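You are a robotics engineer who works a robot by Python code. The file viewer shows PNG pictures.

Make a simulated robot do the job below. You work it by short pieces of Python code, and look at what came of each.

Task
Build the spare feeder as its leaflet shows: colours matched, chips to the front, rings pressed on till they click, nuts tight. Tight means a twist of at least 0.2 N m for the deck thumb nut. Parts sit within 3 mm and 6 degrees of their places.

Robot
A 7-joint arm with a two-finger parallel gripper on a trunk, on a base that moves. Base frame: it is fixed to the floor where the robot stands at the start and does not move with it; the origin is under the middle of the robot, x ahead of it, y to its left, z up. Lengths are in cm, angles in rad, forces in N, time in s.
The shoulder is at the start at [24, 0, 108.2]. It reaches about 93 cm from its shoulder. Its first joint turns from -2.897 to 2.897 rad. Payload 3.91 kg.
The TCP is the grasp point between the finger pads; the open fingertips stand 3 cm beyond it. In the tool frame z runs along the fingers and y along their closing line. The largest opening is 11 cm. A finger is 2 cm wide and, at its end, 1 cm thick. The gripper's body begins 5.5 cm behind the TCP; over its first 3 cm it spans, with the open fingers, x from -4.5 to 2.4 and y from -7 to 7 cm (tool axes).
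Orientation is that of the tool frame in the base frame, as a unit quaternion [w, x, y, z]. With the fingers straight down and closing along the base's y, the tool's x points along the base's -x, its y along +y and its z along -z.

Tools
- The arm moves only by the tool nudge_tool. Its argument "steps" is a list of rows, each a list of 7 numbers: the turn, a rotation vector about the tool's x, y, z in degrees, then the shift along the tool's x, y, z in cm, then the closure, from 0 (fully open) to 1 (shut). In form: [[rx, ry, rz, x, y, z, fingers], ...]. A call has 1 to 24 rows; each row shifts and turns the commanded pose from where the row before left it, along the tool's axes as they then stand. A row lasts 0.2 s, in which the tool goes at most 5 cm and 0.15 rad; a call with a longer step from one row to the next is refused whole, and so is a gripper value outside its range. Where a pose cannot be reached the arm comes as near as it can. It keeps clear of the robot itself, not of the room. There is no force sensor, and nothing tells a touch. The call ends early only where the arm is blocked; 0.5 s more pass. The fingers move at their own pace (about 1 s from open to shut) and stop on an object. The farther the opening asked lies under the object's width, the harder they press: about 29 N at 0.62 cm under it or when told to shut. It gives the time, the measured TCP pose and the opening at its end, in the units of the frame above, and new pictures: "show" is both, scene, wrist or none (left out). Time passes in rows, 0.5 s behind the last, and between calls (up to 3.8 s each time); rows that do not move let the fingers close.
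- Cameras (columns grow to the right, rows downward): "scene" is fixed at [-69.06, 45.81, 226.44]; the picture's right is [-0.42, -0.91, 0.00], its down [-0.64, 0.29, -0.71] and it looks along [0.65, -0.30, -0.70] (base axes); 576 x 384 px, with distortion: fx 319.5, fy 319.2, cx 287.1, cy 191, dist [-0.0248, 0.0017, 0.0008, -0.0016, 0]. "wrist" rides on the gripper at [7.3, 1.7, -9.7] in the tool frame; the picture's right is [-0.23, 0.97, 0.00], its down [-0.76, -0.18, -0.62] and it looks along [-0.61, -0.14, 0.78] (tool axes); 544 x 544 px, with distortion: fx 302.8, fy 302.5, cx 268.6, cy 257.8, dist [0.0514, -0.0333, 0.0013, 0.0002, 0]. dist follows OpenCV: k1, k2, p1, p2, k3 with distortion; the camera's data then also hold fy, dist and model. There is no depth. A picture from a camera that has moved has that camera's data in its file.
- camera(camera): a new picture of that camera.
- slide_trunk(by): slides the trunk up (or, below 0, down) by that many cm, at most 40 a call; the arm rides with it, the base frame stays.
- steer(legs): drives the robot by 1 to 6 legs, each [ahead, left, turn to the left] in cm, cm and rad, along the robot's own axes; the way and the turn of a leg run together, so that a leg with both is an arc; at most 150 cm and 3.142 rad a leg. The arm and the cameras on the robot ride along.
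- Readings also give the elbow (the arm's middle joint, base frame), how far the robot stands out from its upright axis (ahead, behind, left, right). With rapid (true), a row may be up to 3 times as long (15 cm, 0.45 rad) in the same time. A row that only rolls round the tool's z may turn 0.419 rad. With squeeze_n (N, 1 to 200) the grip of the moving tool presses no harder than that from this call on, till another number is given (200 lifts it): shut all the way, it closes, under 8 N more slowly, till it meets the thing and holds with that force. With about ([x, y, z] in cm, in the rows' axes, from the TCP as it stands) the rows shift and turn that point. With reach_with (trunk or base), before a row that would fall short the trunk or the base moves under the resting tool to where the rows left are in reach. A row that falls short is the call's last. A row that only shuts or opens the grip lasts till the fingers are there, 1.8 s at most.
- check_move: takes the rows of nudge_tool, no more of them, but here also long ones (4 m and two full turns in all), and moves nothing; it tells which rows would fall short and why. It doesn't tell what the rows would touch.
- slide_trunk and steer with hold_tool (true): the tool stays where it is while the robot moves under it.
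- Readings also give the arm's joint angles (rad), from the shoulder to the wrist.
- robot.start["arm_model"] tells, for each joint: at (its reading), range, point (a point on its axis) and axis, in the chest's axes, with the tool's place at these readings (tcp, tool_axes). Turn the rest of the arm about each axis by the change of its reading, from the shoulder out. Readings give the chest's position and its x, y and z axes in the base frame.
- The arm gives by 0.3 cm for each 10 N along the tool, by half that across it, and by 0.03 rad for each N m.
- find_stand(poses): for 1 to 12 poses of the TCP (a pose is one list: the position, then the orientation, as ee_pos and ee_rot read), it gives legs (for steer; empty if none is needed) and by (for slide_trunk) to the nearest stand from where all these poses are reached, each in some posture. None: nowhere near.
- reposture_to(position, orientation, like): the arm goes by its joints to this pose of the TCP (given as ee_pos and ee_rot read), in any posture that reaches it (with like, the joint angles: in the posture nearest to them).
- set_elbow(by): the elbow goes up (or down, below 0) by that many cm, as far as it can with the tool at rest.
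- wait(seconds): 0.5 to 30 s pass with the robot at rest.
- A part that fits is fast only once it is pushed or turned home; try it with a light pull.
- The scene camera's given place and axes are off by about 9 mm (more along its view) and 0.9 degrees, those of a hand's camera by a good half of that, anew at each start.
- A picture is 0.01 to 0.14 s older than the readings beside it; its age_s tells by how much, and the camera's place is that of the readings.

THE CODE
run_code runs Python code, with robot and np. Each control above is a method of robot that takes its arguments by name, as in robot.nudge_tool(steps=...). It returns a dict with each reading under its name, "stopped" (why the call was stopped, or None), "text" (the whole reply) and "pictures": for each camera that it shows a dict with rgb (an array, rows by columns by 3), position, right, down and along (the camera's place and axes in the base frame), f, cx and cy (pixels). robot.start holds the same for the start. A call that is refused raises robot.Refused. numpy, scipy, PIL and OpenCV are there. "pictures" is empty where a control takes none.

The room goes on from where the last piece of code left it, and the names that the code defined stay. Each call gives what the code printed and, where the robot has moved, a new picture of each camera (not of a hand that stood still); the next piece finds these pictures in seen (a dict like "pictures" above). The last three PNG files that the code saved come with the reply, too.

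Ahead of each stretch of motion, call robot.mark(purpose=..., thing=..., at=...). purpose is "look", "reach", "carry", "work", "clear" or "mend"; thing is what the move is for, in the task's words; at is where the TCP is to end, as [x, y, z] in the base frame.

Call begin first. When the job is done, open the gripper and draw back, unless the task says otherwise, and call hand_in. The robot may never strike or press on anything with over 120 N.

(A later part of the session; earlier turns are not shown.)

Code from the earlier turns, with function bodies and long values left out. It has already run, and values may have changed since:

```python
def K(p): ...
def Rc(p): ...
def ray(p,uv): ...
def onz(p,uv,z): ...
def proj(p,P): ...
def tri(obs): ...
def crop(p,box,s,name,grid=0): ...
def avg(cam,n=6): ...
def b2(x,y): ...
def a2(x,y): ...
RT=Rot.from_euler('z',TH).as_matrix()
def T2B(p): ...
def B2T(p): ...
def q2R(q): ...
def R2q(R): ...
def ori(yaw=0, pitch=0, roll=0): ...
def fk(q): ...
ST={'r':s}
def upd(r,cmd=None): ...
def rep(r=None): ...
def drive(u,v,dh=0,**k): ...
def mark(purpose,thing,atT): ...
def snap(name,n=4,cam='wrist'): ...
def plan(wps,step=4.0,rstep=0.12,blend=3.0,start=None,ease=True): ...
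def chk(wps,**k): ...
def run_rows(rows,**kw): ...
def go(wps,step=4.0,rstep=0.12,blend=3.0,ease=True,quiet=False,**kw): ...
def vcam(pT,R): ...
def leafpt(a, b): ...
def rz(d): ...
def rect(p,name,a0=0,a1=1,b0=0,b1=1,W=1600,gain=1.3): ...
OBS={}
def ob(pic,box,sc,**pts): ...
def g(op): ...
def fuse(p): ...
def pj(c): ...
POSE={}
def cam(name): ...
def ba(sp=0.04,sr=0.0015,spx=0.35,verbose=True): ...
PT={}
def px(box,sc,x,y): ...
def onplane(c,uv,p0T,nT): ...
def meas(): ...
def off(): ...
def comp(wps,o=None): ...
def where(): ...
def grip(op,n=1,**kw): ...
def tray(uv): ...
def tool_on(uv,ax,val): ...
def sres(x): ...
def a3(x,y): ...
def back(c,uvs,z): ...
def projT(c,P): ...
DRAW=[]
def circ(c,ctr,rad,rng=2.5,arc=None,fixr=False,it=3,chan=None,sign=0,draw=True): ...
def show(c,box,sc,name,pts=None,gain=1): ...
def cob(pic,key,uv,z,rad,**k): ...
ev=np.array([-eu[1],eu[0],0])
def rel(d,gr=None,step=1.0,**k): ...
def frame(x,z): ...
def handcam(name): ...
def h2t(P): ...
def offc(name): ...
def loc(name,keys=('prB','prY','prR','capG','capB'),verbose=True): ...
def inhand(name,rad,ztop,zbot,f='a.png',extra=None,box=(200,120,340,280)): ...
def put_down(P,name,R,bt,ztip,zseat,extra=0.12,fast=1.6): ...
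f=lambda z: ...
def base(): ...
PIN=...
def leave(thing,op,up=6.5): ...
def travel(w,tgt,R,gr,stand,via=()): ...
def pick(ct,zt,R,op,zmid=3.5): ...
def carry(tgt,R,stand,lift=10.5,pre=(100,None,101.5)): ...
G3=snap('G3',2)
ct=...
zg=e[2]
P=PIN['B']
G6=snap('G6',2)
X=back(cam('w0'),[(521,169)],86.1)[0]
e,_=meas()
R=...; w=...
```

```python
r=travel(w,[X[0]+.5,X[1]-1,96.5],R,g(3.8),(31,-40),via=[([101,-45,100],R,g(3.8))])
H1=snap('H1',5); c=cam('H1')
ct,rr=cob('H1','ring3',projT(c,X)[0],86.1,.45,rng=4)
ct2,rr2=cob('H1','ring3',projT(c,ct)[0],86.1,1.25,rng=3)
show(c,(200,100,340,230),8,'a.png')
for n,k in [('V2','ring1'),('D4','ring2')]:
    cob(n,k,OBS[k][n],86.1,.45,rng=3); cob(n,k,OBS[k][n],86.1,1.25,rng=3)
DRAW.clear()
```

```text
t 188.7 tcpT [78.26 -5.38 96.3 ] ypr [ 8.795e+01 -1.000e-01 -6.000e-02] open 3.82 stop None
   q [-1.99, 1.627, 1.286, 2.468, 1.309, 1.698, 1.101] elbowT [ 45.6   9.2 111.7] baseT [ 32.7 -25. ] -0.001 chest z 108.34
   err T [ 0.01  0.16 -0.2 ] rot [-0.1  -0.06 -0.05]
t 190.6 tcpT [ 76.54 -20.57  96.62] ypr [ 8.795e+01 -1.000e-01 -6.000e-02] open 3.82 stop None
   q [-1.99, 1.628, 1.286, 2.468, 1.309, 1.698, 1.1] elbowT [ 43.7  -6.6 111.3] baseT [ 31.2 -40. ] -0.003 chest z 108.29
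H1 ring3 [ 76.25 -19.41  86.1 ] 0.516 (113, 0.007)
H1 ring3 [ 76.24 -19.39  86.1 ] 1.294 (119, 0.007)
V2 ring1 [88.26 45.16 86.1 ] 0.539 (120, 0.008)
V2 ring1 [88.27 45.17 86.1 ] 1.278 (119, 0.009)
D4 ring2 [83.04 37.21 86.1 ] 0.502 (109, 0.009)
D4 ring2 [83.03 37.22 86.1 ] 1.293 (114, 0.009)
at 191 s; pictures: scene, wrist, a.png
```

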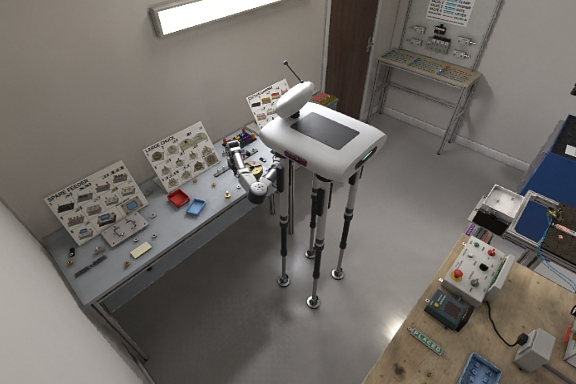

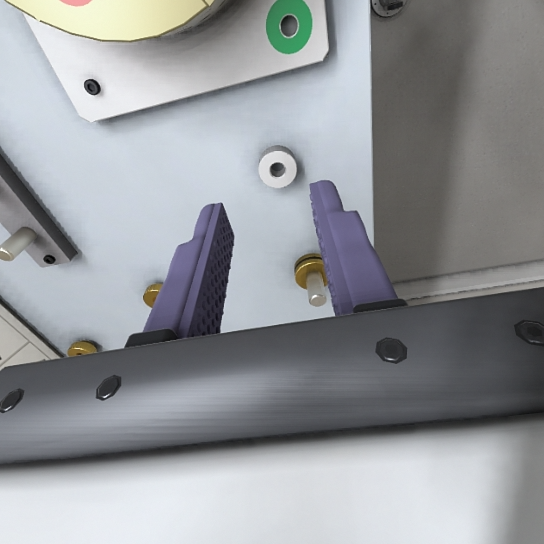

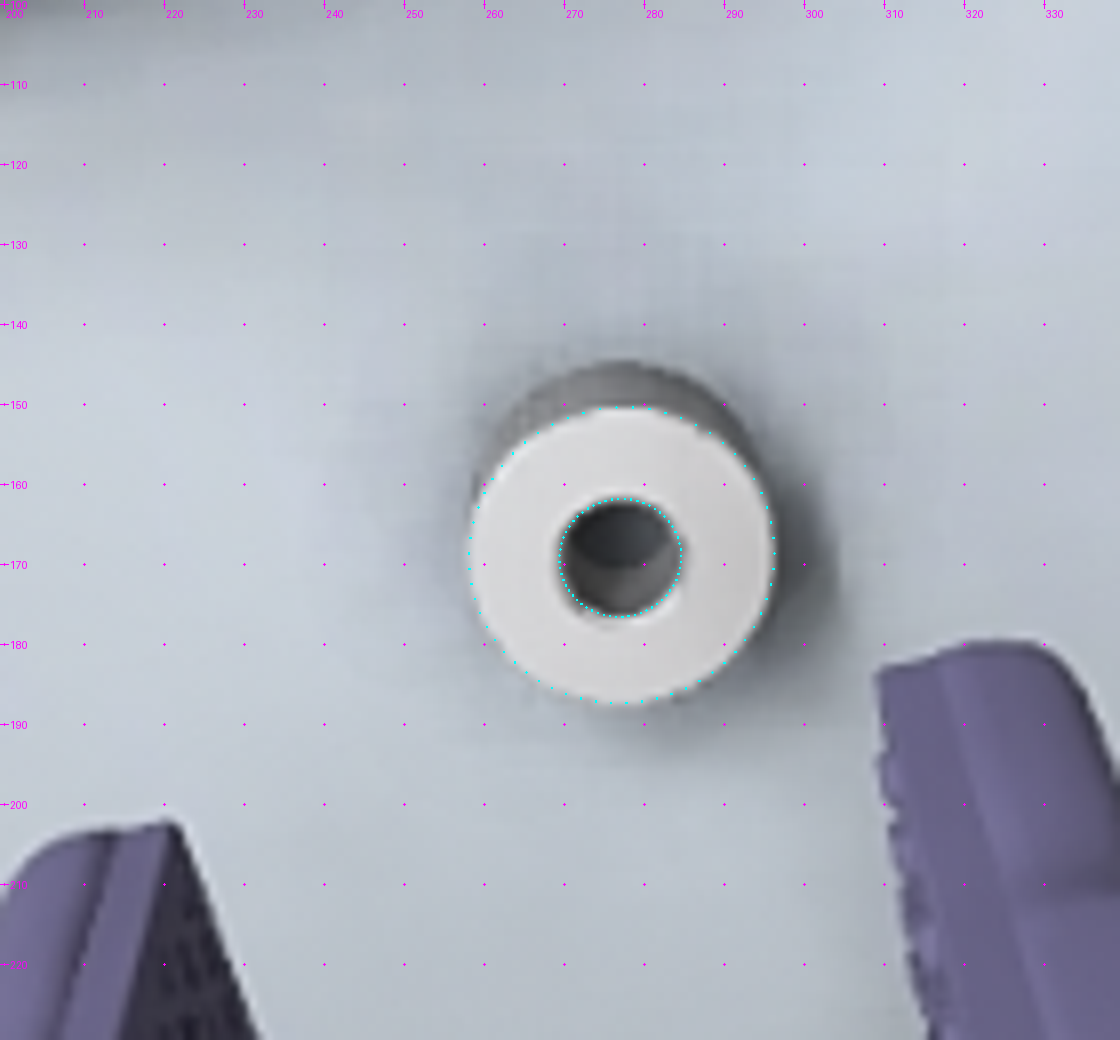

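```python
for z in (85.2,85.0,84.8):
    print(z,circ(c,[ct2[0],ct2[1],z],1.3,rng=2,arc=(200,320),fixr=True,draw=False)[0].round(2))
e=pick(ct2,88.3,R,3.8); zg=e[2]
H2=snap('H2',3)
P=PIN['B']; mark('carry','ring',[P[0],P[1],92.3])
p=B2T(ST['p']); o=off()
w=[(p+[0,0,3],ST['R'],1,3),(p+[2,-2,10],ST['R'],1)]+comp([([103,-48,99.5],R,1),([P[0],P[1],98.8],R,1)],o)
r=go(w,step=4.8,blend=5); where()
H3=snap('H3',5)
tp,bt=inhand('H3',1.3,zg-86.1,zg-85.0,extra=projT(cam('H3'),[np.r_[P[:2],89.9]]),box=(190,110,350,300))
```

```text
85.2 [ 76.23 -19.46  85.2 ]
85.0 [ 76.24 -19.39  85.  ]
84.8 [ 76.26 -19.33  84.8 ]
t 192.0 tcpT [ 76.25 -19.41  88.27] ypr [ 8.795e+01 -1.000e-01 -6.000e-02] open 3.82 stop None
   q [-2.032, 1.532, 1.543, 2.489, 1.569, 1.614, 1.147] elbowT [ 42.2  -6.5 107. ] baseT [ 31.2 -40. ] -0.003 chest z 108.26
   err T [-0.02  0.01 -0.14] rot [-0.11 -0.1  -0.02]
   fused [ 76.26 -19.39  88.21] [ 8.802e+01 -1.500e-01 -2.000e-02]
   grip 2.39 t 192.8
t 196.4 tcpT [113.06 -57.58  98.98] ypr [87.95 -0.    0.  ] open 2.39 stop None
   q [-0.382, 1.82, 1.595, 1.307, 1.325, 1.611, 0.677] elbowT [ 89.1 -30.7 117.1] baseT [ 31.2 -40. ] -0.003 chest z 108.26
   err T [-0.06 -0.06 -0.01] rot [-0.16 -0.07 -0.  ]
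   fused [113.09 -57.52  99.02] [ 8.8e+01  2.0e-02 -4.0e-02]
   in hand top [-0.08  0.    2.11] (104, 0.008) bottom [-0.04  0.    3.21] (109, 0.003)
at 196 s; pictures: scene, wrist, a.png
```

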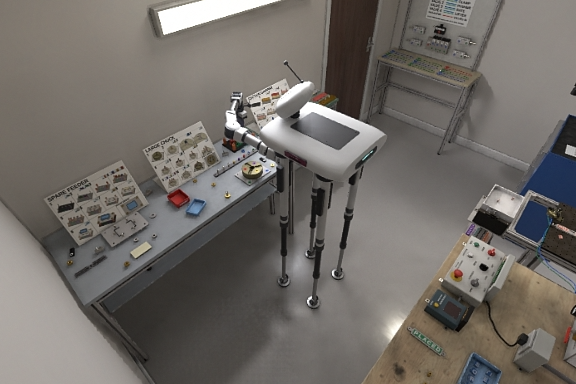

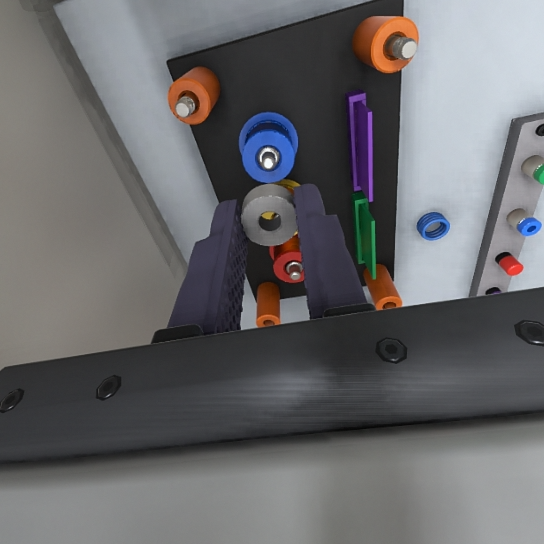

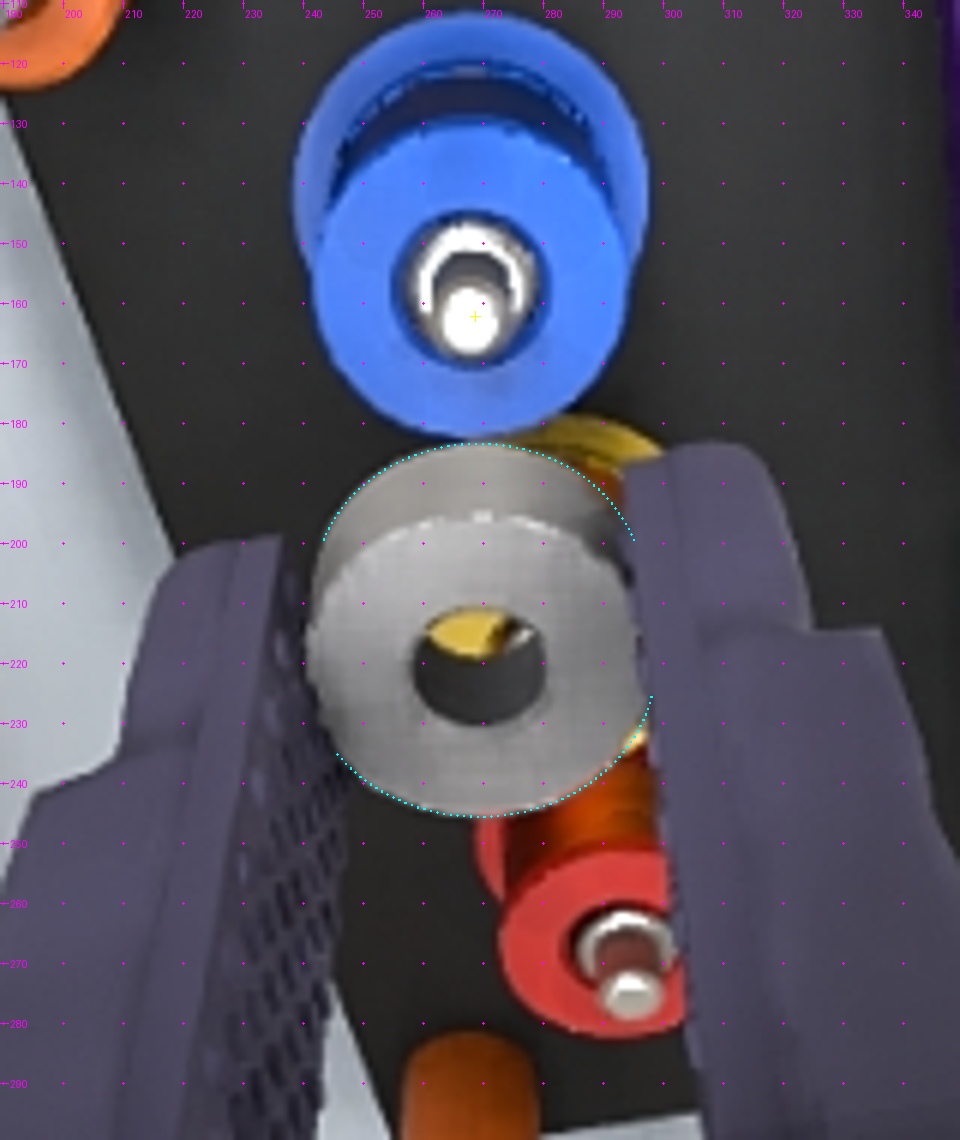

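```python
def loc2(name,key,arc=(200,340)):
    c=cam(name); ct,r_,q=circ(c,PT[key],2.105,rng=3,arc=arc,fixr=True)
    d=PT[key]-ct; POSE[name]=(c['fe']+T2B(d),c['fR']); print('   loc2',d.round(2),q,B2T(cam(name)['fe']).round(2)); return B2T(cam(name)['fe'])
loc2('H3','prB'); c=cam('H3')
for z in (89.9,90.0,90.1): print(circ(c,[P[0],P[1],z],.33,rng=1.5,sign=-1,draw=False))
DRAW.clear()
o=offc('H3'); bt=np.array([-.05,0,3.21]); d=RT.T@R@bt
r=go(comp([(np.r_[P[:2],90.4]-d,R,1)],o),step=2); where()
H4=snap('H4',4); e=loc2('H4','prB'); print(e+RT.T@cam('H4')['fR']@bt-P)
show(cam('H4'),(190,110,350,300),6,'a.png',gain=1.3)
```

```text
loc2 [-0.05  0.01  0.  ] (120, 0.006) [113.04 -57.51  99.02]
(array([113.13198602, -57.43679885,  89.9       ]), np.float64(0.3017862517983483), (89, 0.013))
(array([113.12218678, -57.47480015,  90.        ]), np.float64(0.30061269991632295), (84, 0.013))
(array([113.11216668, -57.51243508,  90.1       ]), np.float64(0.2991238408220925), (86, 0.014))
t 197.9 tcpT [113.33 -57.64  93.47] ypr [87.95 -0.    0.  ] open 2.39 stop None
   q [-0.387, 1.751, 1.648, 1.342, 1.377, 1.538, 0.66] elbowT [ 89.2 -30.4 114.3] baseT [ 31.2 -40. ] -0.003 chest z 108.26
   err T [ 0.15 -0.11 -0.11] rot [-0.14 -0.1  -0.  ]
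   fused [113.27 -57.61  93.49] [8.797e+01 2.000e-02 1.000e-02]
   loc2 [-0.16  0.02  0.  ] (120, 0.005) [113.11 -57.59  93.49]
[ 9.65085212e-04 -5.52325527e-02  3.80607933e+00]
at 198 s; pictures: scene, wrist, a.png
```

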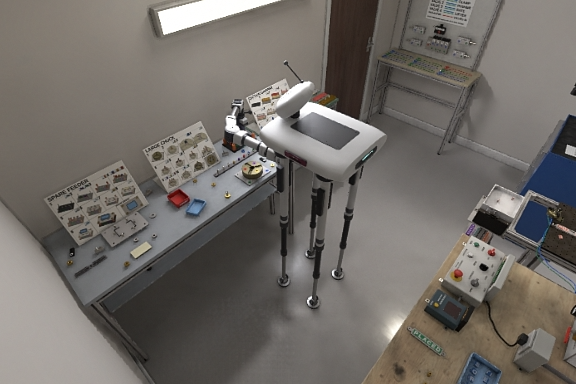

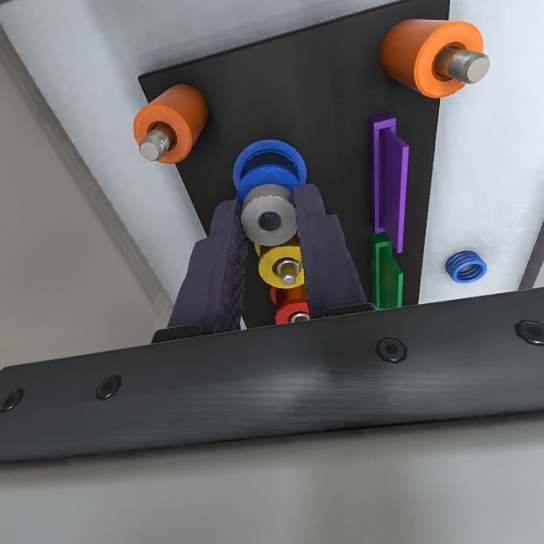

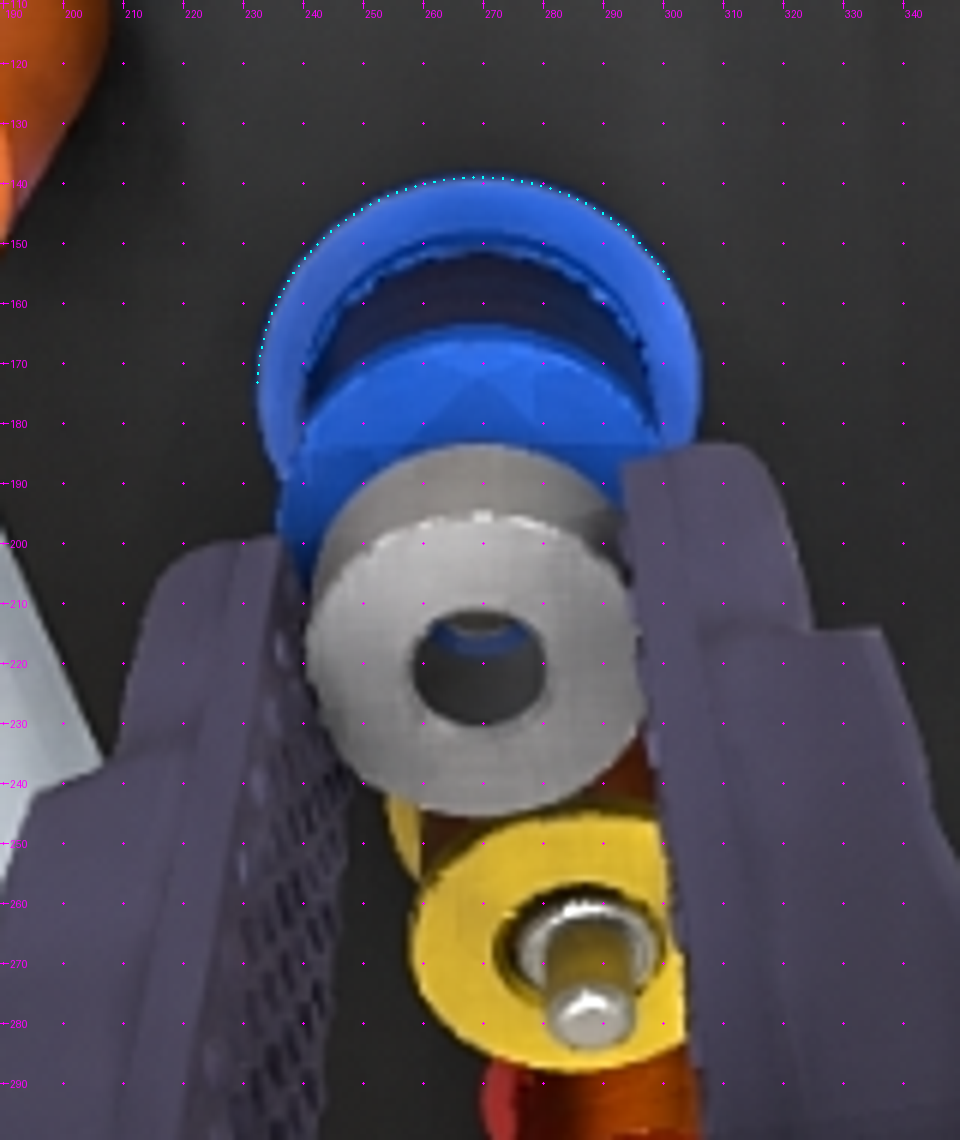

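```python
mark('work','ring',[P[0],P[1],92.2])
r=rel([0,0.04,-1.7],step=.35); where()
H5=snap('H5',4); e=loc2('H5','prB')
tp,bt2=inhand('H5',1.3,2.11,3.21,box=(190,110,350,300))
```

```text
t 199.3 tcpT [113.12 -57.61  92.29] ypr [ 8.795e+01 -1.000e-01 -6.000e-02] open 2.39 stop None
   q [-0.389, 1.735, 1.66, 1.346, 1.391, 1.52, 0.658] elbowT [ 89.3 -30.5 113.8] baseT [ 31.2 -40. ] -0.003 chest z 108.39
   err T [-0.06 -0.12  0.41] rot [-0.24 -0.16 -0.  ]
   fused [113.1  -57.55  92.4 ] [ 8.796e+01 -4.000e-02 -5.000e-02]
   loc2 [0.01 0.03 0.  ] (120, 0.005) [113.12 -57.52  92.4 ]
   in hand top [-0.07 -0.    2.11] (117, 0.007) bottom [-0.04  0.01  3.21] (113, 0.003)
at 199 s; pictures: scene, wrist, a.png
```

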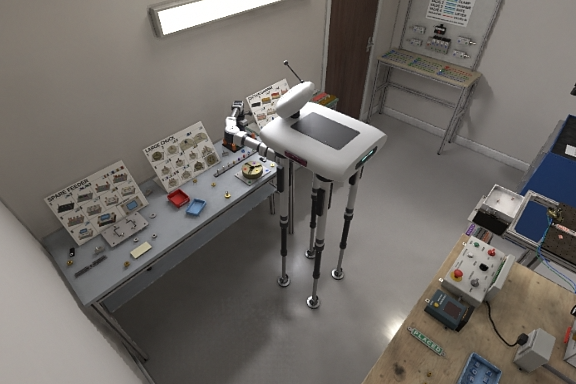

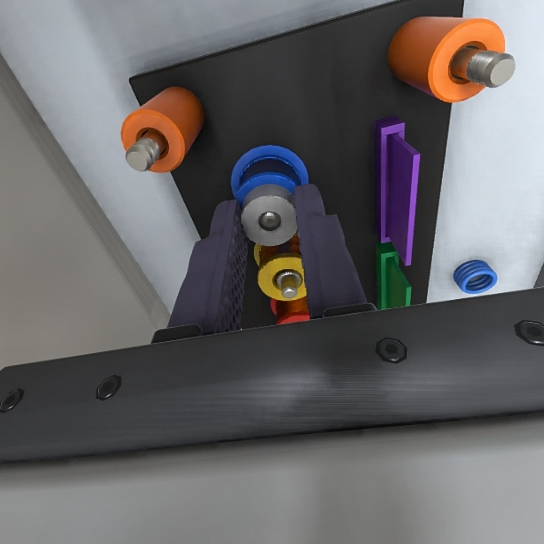

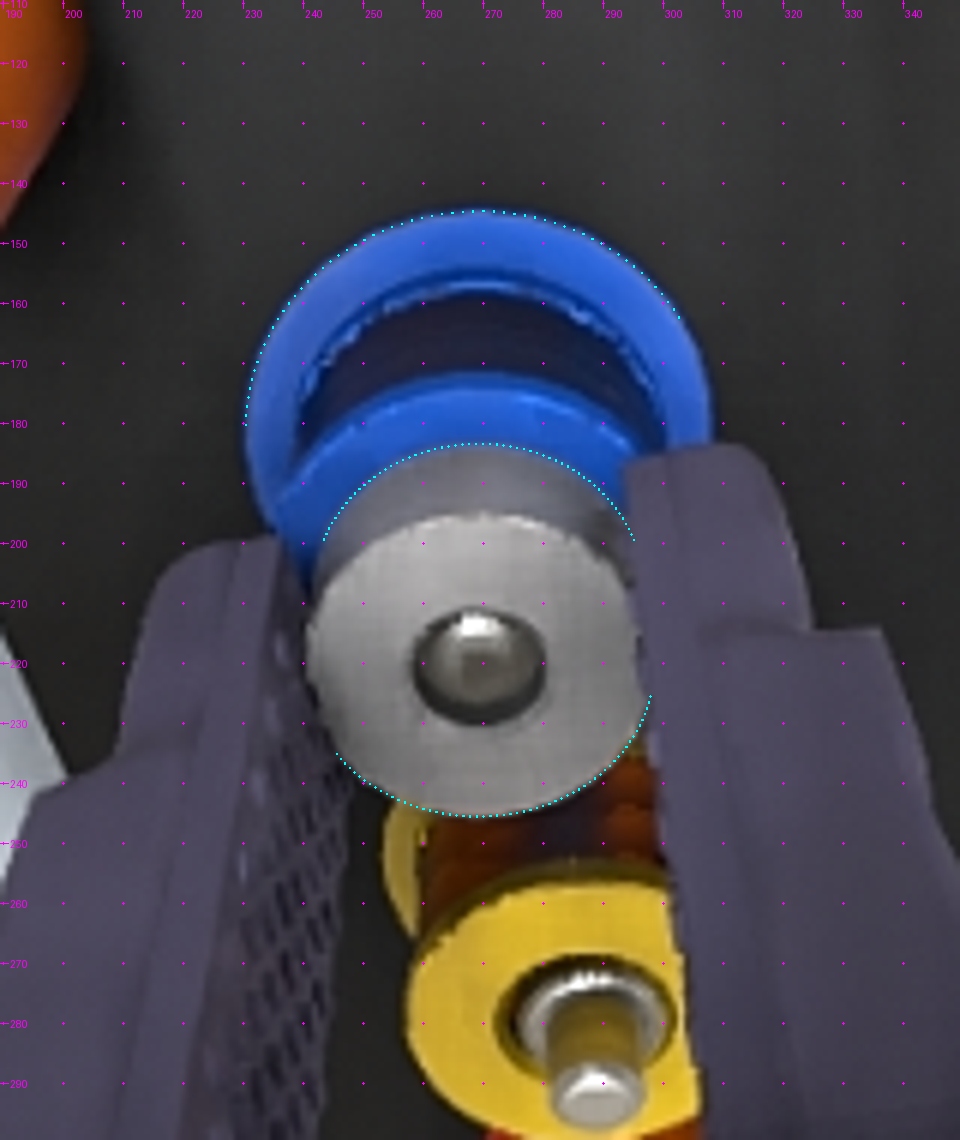

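```python
r=rel([0,0,-0.6],step=.3); where()
H6=snap('H6',4); e=loc2('H6','prB')
tp,bt2=inhand('H6',1.3,2.11,3.21,box=(190,110,350,300))
def ringz(name,key='prB'):
    """height of the hand over the printed ring, from its apparent size"""
    c=cam(name); out=[]
    ct,r_,q=circ(c,PT[key],2.105,rng=2,arc=(175,365),draw=False); return round(r_,3),ct.round(2)
print([ringz(n) for n in ['H4','H5','H6']])
```

```text
t 200.0 tcpT [113.2  -57.39  92.11] ypr [87.7  -0.13 -0.22] open 2.4 stop None
   q [-0.389, 1.733, 1.662, 1.347, 1.396, 1.515, 0.658] elbowT [ 89.6 -30.2 114.1] baseT [ 31.2 -40. ] -0.003 chest z 108.37
   err T [0.02 0.11 0.83] rot [-0.28 -0.32 -0.26]
   fused [113.2  -57.42  92.12] [87.83 -0.1  -0.32]
   loc2 [-0.08 -0.06  0.  ] (120, 0.005) [113.12 -57.48  92.12]
   in hand top [-0.19 -0.02  2.11] (120, 0.003) bottom [-0.11 -0.01  3.21] (112, 0.003)
[(np.float64(2.101), array([113.11, -57.49,  86.47])), (np.float64(2.104), array([113.11, -57.48,  86.47])), (np.float64(2.087), array([113.11, -57.5 ,  86.47]))]
at 200 s; pictures: scene, wrist, a.png
```

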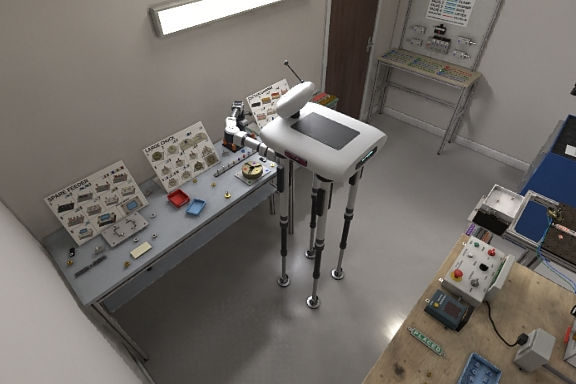

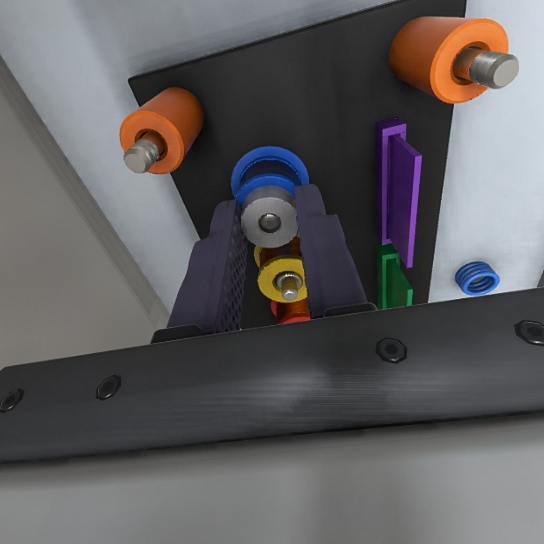

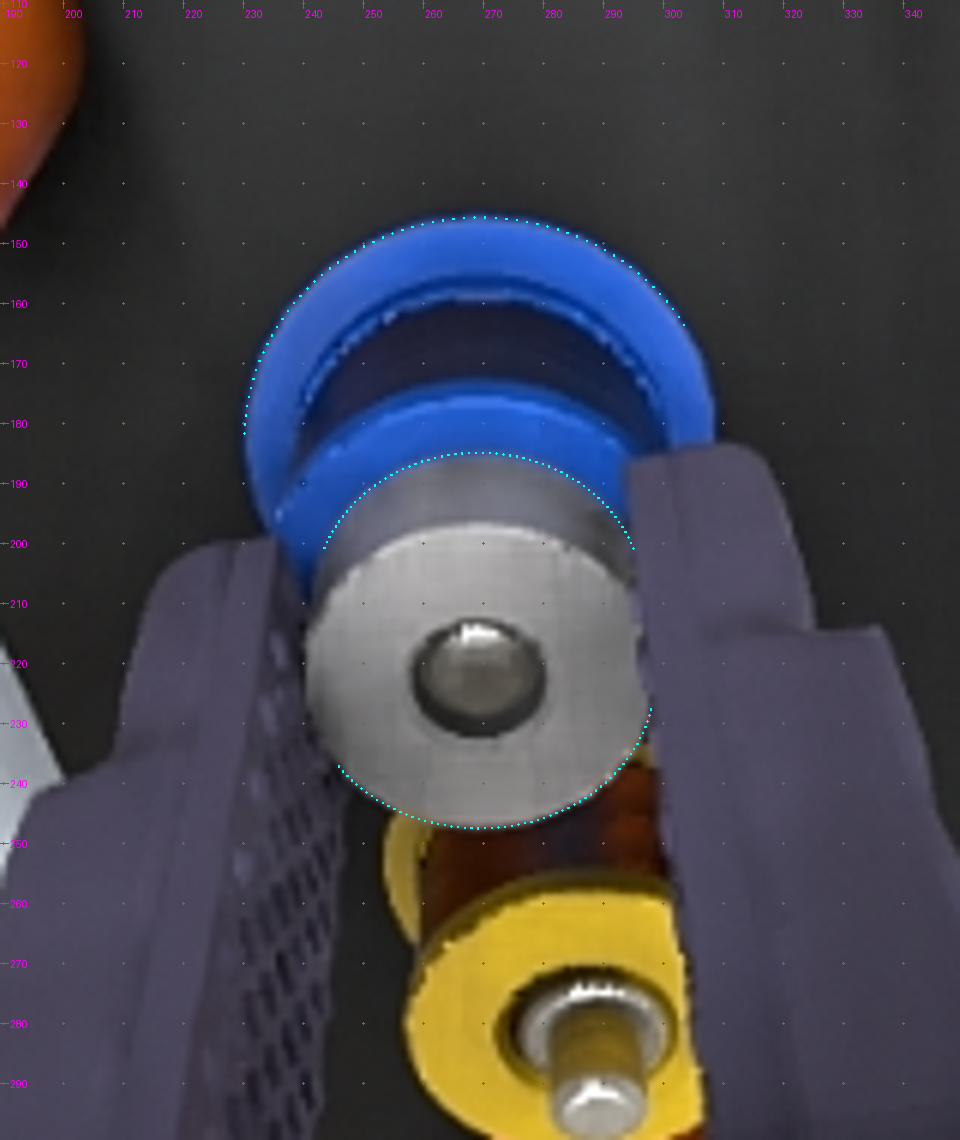

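```python
def ringstate(name,key):
    c=cam(name); a,_,qa=circ(c,PT[key],2.105,rng=3,arc=(200,340),fixr=True)
    b,rb,qb=circ(c,np.r_[a[:2],90.15],.515,rng=3)
    # height of ring top if it is on the pin's axis
    uv=projT(c,b)[0]; X=onplane(c,uv,a,ev); print('   ring top z',round(X[2],2),'r',round(rb,3),qb); return X[2]
for n in ['H5','H6']: ringstate(n,'prB')
DRAW.clear()
r=rel([0,0,1.35],step=.45,squeeze_n=5); where()
H7=snap('H7',4); loc2('H7','prB'); ringstate('H7','prB')
show(cam('H7'),(190,110,350,300),6,'a.png',gain=1.3)
```

```text
ring top z 90.25 r 0.517 (108, 0.005)
   ring top z 90.2 r 0.508 (107, 0.006)
t 201.2 tcpT [113.06 -57.62  92.45] ypr [8.779e+01 2.500e-01 3.000e-02] open 2.47 stop None
   q [-0.387, 1.738, 1.662, 1.347, 1.389, 1.524, 0.66] elbowT [ 89.3 -30.4 114.1] baseT [ 31.2 -40. ] -0.003 chest z 108.34
   err T [-0.12 -0.13 -0.18] rot [ 0.11 -0.08 -0.16]
   fused [113.12 -57.51  92.39] [8.777e+01 3.300e-01 2.000e-02]
   loc2 [ 0. -0.  0.] (120, 0.005) [113.12 -57.51  92.39]
   ring top z 90.26 r 0.517 (107, 0.006)
at 201 s; pictures: scene, wrist, a.png
```

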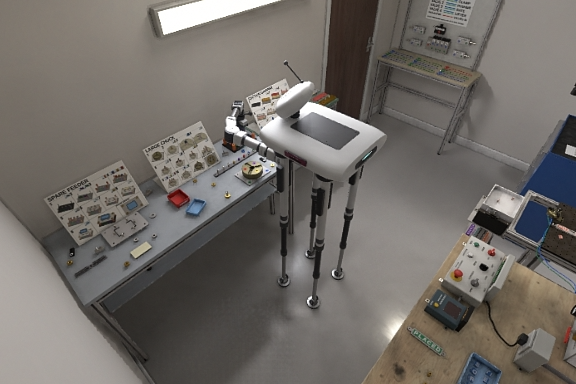

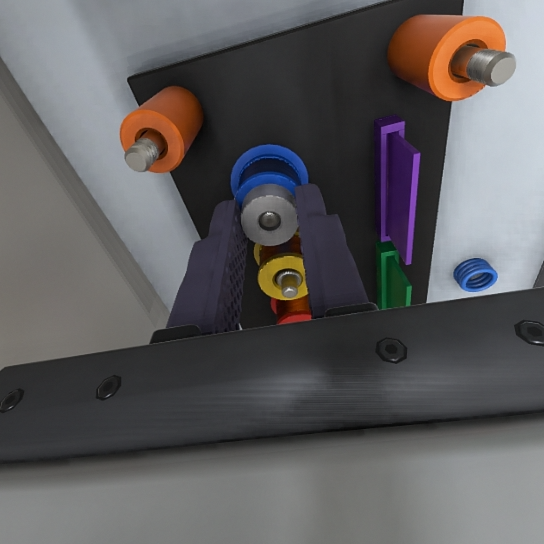

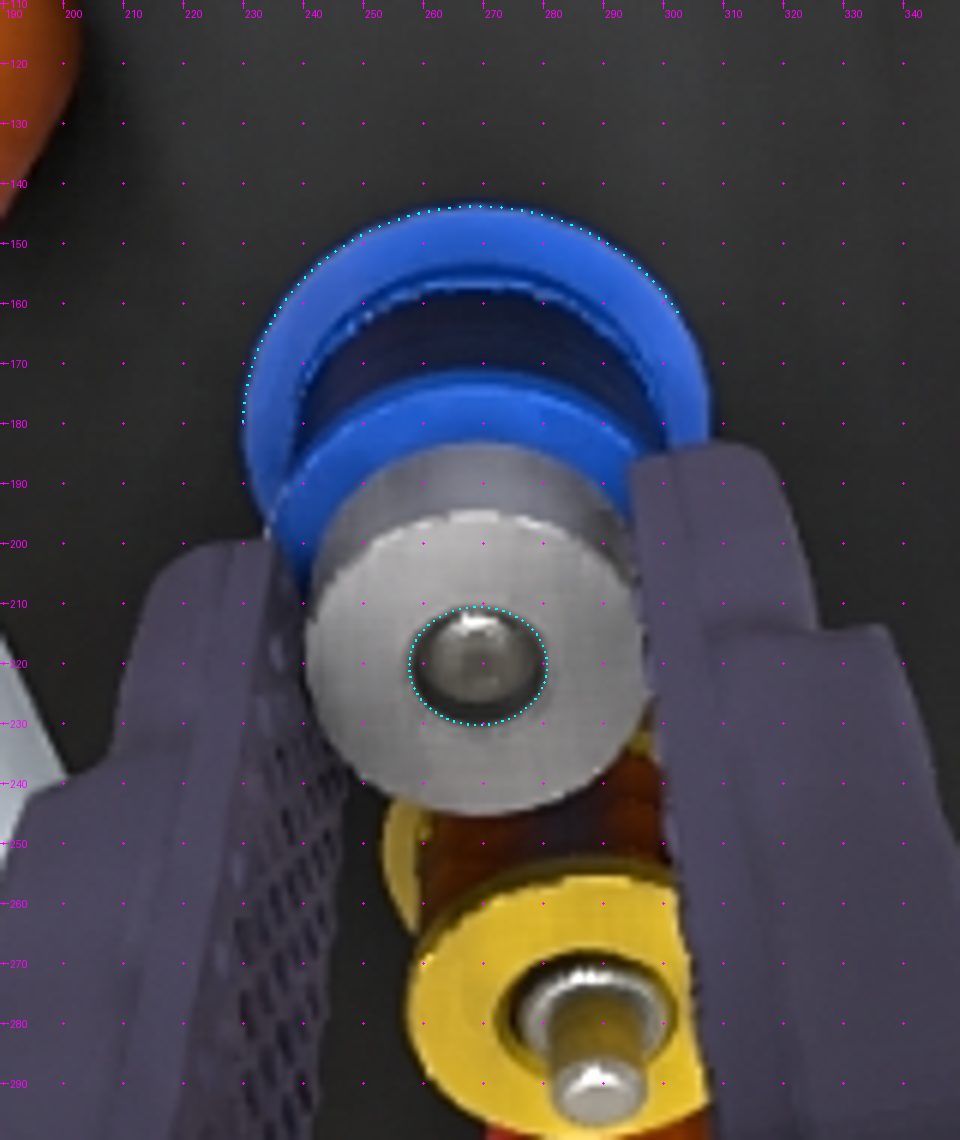

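```python
def overlay(name,ax,circles,box,sc,f,gain=1.3):
    c=cam(name); t=np.linspace(0,2*np.pi,160)
    for z,rad in circles: DRAW.append((None,projT(c,np.c_[ax[0]+rad*np.cos(t),ax[1]+rad*np.sin(t),z+0*t])))
    show(c,box,sc,f,gain=gain)
c=cam('B9'); a,_,_=circ(c,PT['prB'],2.105,draw=False)
overlay('B9',a,[(86.47,.7),(89.0,.7),(89.15,.55),(90.0,.3),(89.85,.46)],(120,155,185,225),15,'a.png',1.1)
c=cam('B8'); a,_,_=circ(c,PT['prB'],2.105,draw=False)
overlay('B8',a,[(86.47,.7),(89.0,.7),(89.15,.55),(90.0,.3),(89.85,.46)],(35,130,100,185),16,'b.png',1.1)
overlay('H7',PT['prB'],[(86.47,1.7),(89.0,1.7),(89.15,1.3),(90.25,1.3)],(225,140,315,250),11,'c.png')
```

```text
at 201 s; pictures: a.png, b.png, c.png
```

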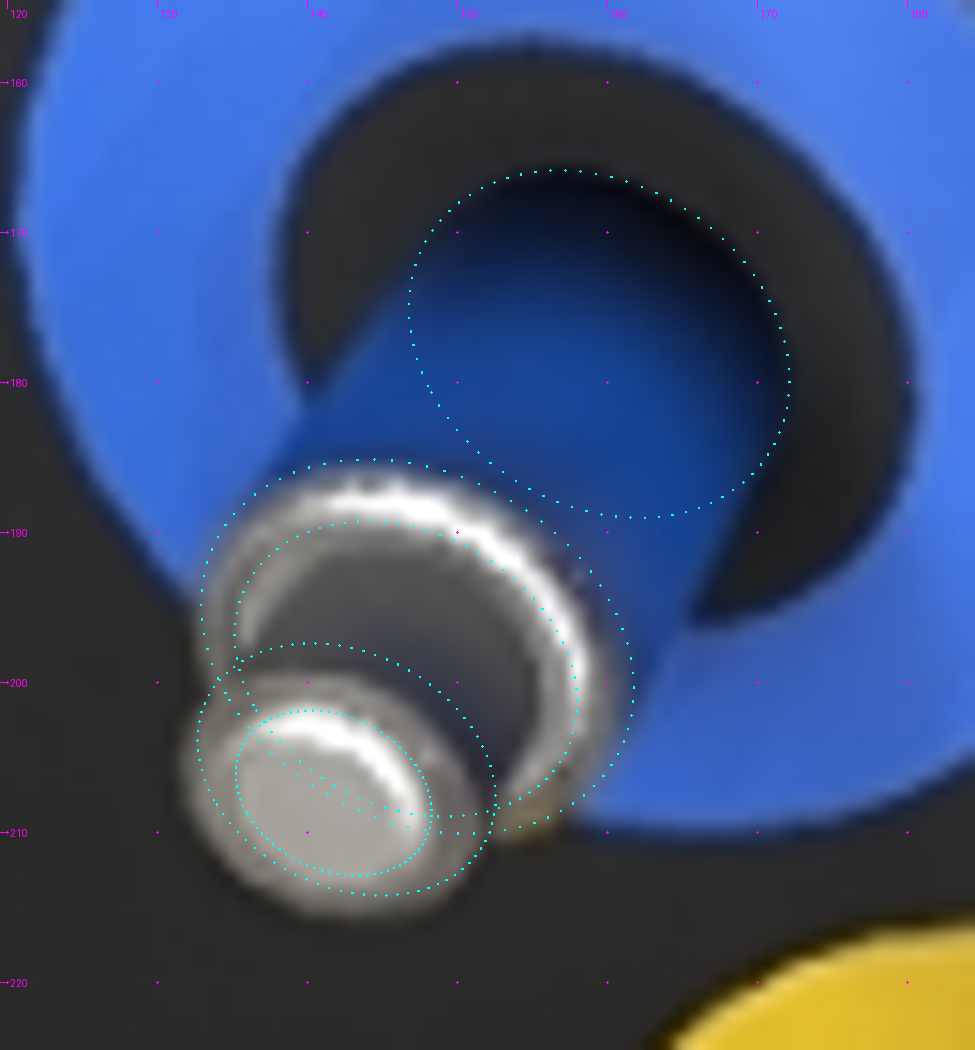

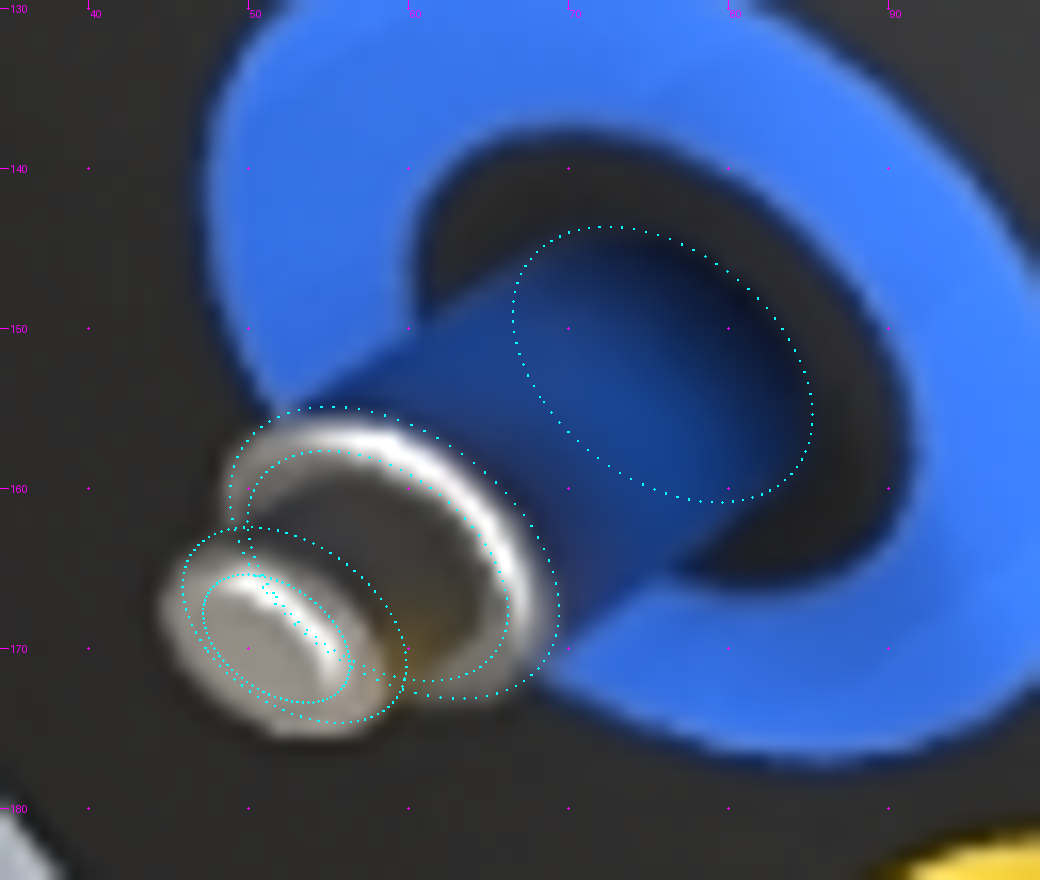

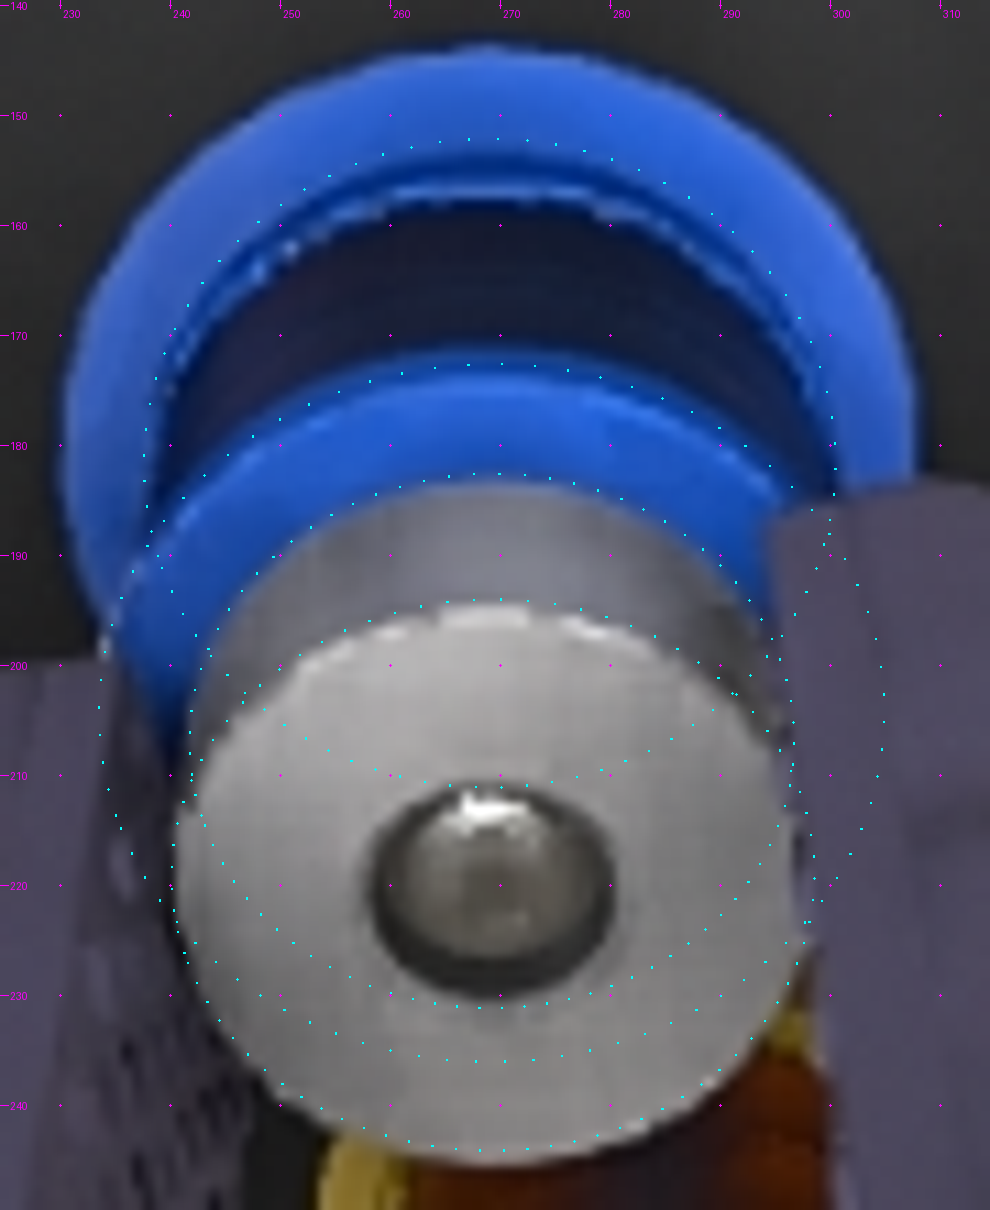

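```python
p=B2T(ST['p']); mark('clear','ring',p+[0,0,6])
grip(3.8,squeeze_n=200)
H8=snap('H8',2)
X=PT['ring2']; R=ori(88)
mark('reach','ring',[X[0],X[1],88.3])
r=travel([(p+[0,0,5.5],ST['R'],g(3.8),3.5)],[X[0],X[1]-1,96.5],R,g(3.8),(33,-21.5),via=[([100,-43,99.5],R,g(3.8))])
I1=snap('I1',5); c=cam('I1')
ct,rr=cob('I1','ring2',projT(c,X)[0],86.1,.51,rng=4)
ct2,rr2=cob('I1','ring2',projT(c,ct)[0],86.1,1.29,rng=2)
show(c,(0,0,544,340),2.7,'a.png')
```

```text
grip 3.76 t 201.9
t 206.4 tcpT [80.99 17.68 96.18] ypr [ 8.811e+01 -2.500e-01 -3.000e-02] open 3.76 stop None
   q [-1.733, 1.682, 1.501, 1.148, 1.494, 1.682, 2.176] elbowT [ 53.1  -4.5 112.5] baseT [ 31.2 -40. ] -0.003 chest z 108.36
   err T [-0.27 -0.02 -0.32] rot [-0.26 -0.02  0.11]
t 208.7 tcpT [82.47 36.44 96.3 ] ypr [ 8.852e+01 -1.000e-01 -6.000e-02] open 3.76 stop None
   q [-1.735, 1.682, 1.501, 1.152, 1.496, 1.681, 2.173] elbowT [ 54.6  14.1 112.6] baseT [ 32.7 -22.2] 0.004 chest z 108.35
I1 ring2 [83.09 37.2  86.1 ] 0.512 (109, 0.009)
I1 ring2 [83.09 37.22 86.1 ] 1.294 (120, 0.007)
at 209 s; pictures: scene, wrist, a.png
```

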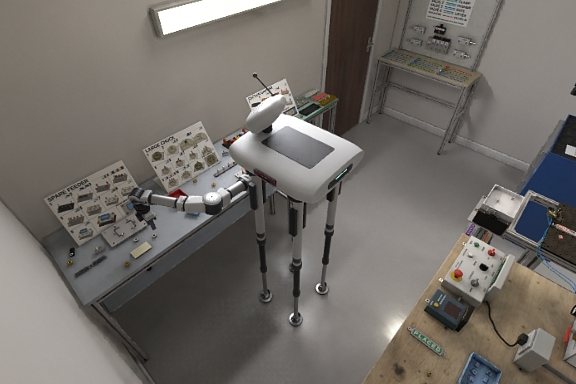

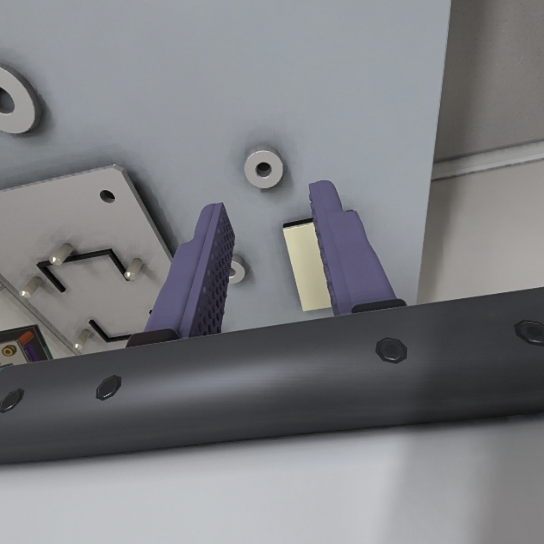

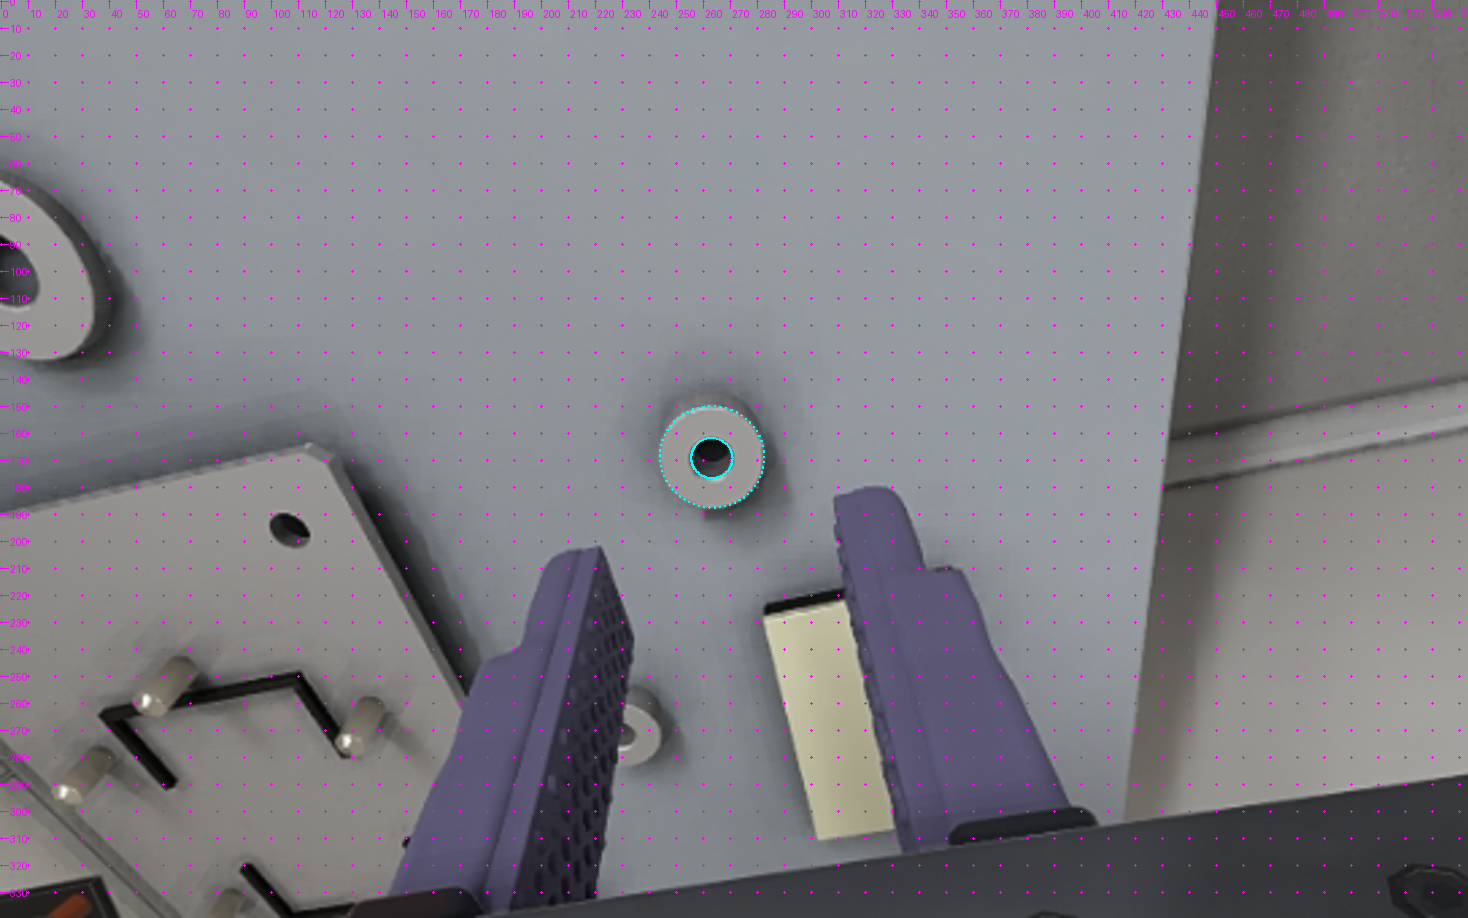

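```python
e=pick(ct2,88.3,R,3.8); zg=e[2]
P=PIN['Y']; mark('carry','ring',[P[0],P[1],92.4])
p=B2T(ST['p']); o=off()
w=[(p+[0,0,3],ST['R'],1,3),(p+[1,-3,10],ST['R'],1)]+comp([([101,-34,99.5],R,1),([P[0],P[1],97.5],R,1),([P[0],P[1],94.4],R,1,1.5)],o)
r=go(w,step=4.8,blend=4); where()
I2=snap('I2',5); e=loc2('I2','prY')
tp,bt=inhand('I2',1.3,zg-86.1,zg-85.0,box=(190,110,350,300))
print(e+RT.T@cam('I2')['fR']@bt-P)
```

```text
t 210.2 tcpT [83.13 37.19 88.25] ypr [ 8.795e+01 -1.000e-01 -6.000e-02] open 3.76 stop None
   q [-1.714, 1.581, 1.573, 1.129, 1.56, 1.576, 2.194] elbowT [ 55.1  14.5 108.7] baseT [ 32.7 -22.1] 0.004 chest z 108.35
   err T [ 0.07 -0.06 -0.09] rot [-0.07 -0.   -0.  ]
   fused [83.15 37.21 88.37] [87.99 -0.11 -0.  ]
   grip 2.4 t 211.2
t 217.0 tcpT [113.39 -52.67  94.27] ypr [ 8.795e+01 -1.000e-01 -6.000e-02] open 2.4 stop None
   q [-0.058, 1.777, 1.707, 1.127, 1.325, 1.536, 0.557] elbowT [ 92.6 -23.  114.8] baseT [ 32.7 -22.1] 0.004 chest z 108.34
   err T [ 0.15 -0.03 -0.12] rot [-0.17 -0.01 -0.  ]
   fused [113.3  -52.75  94.34] [ 8.803e+01 -1.100e-01 -3.000e-02]
   loc2 [-0.01  0.01  0.  ] (120, 0.005) [113.29 -52.74  94.34]
   in hand top [-0.14 -0.02  2.27] (116, 0.007) bottom [-0.08 -0.    3.37] (95, 0.005)
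[-0.01874017  0.02371397  4.54897447]
at 217 s; pictures: scene, wrist, a.png
```

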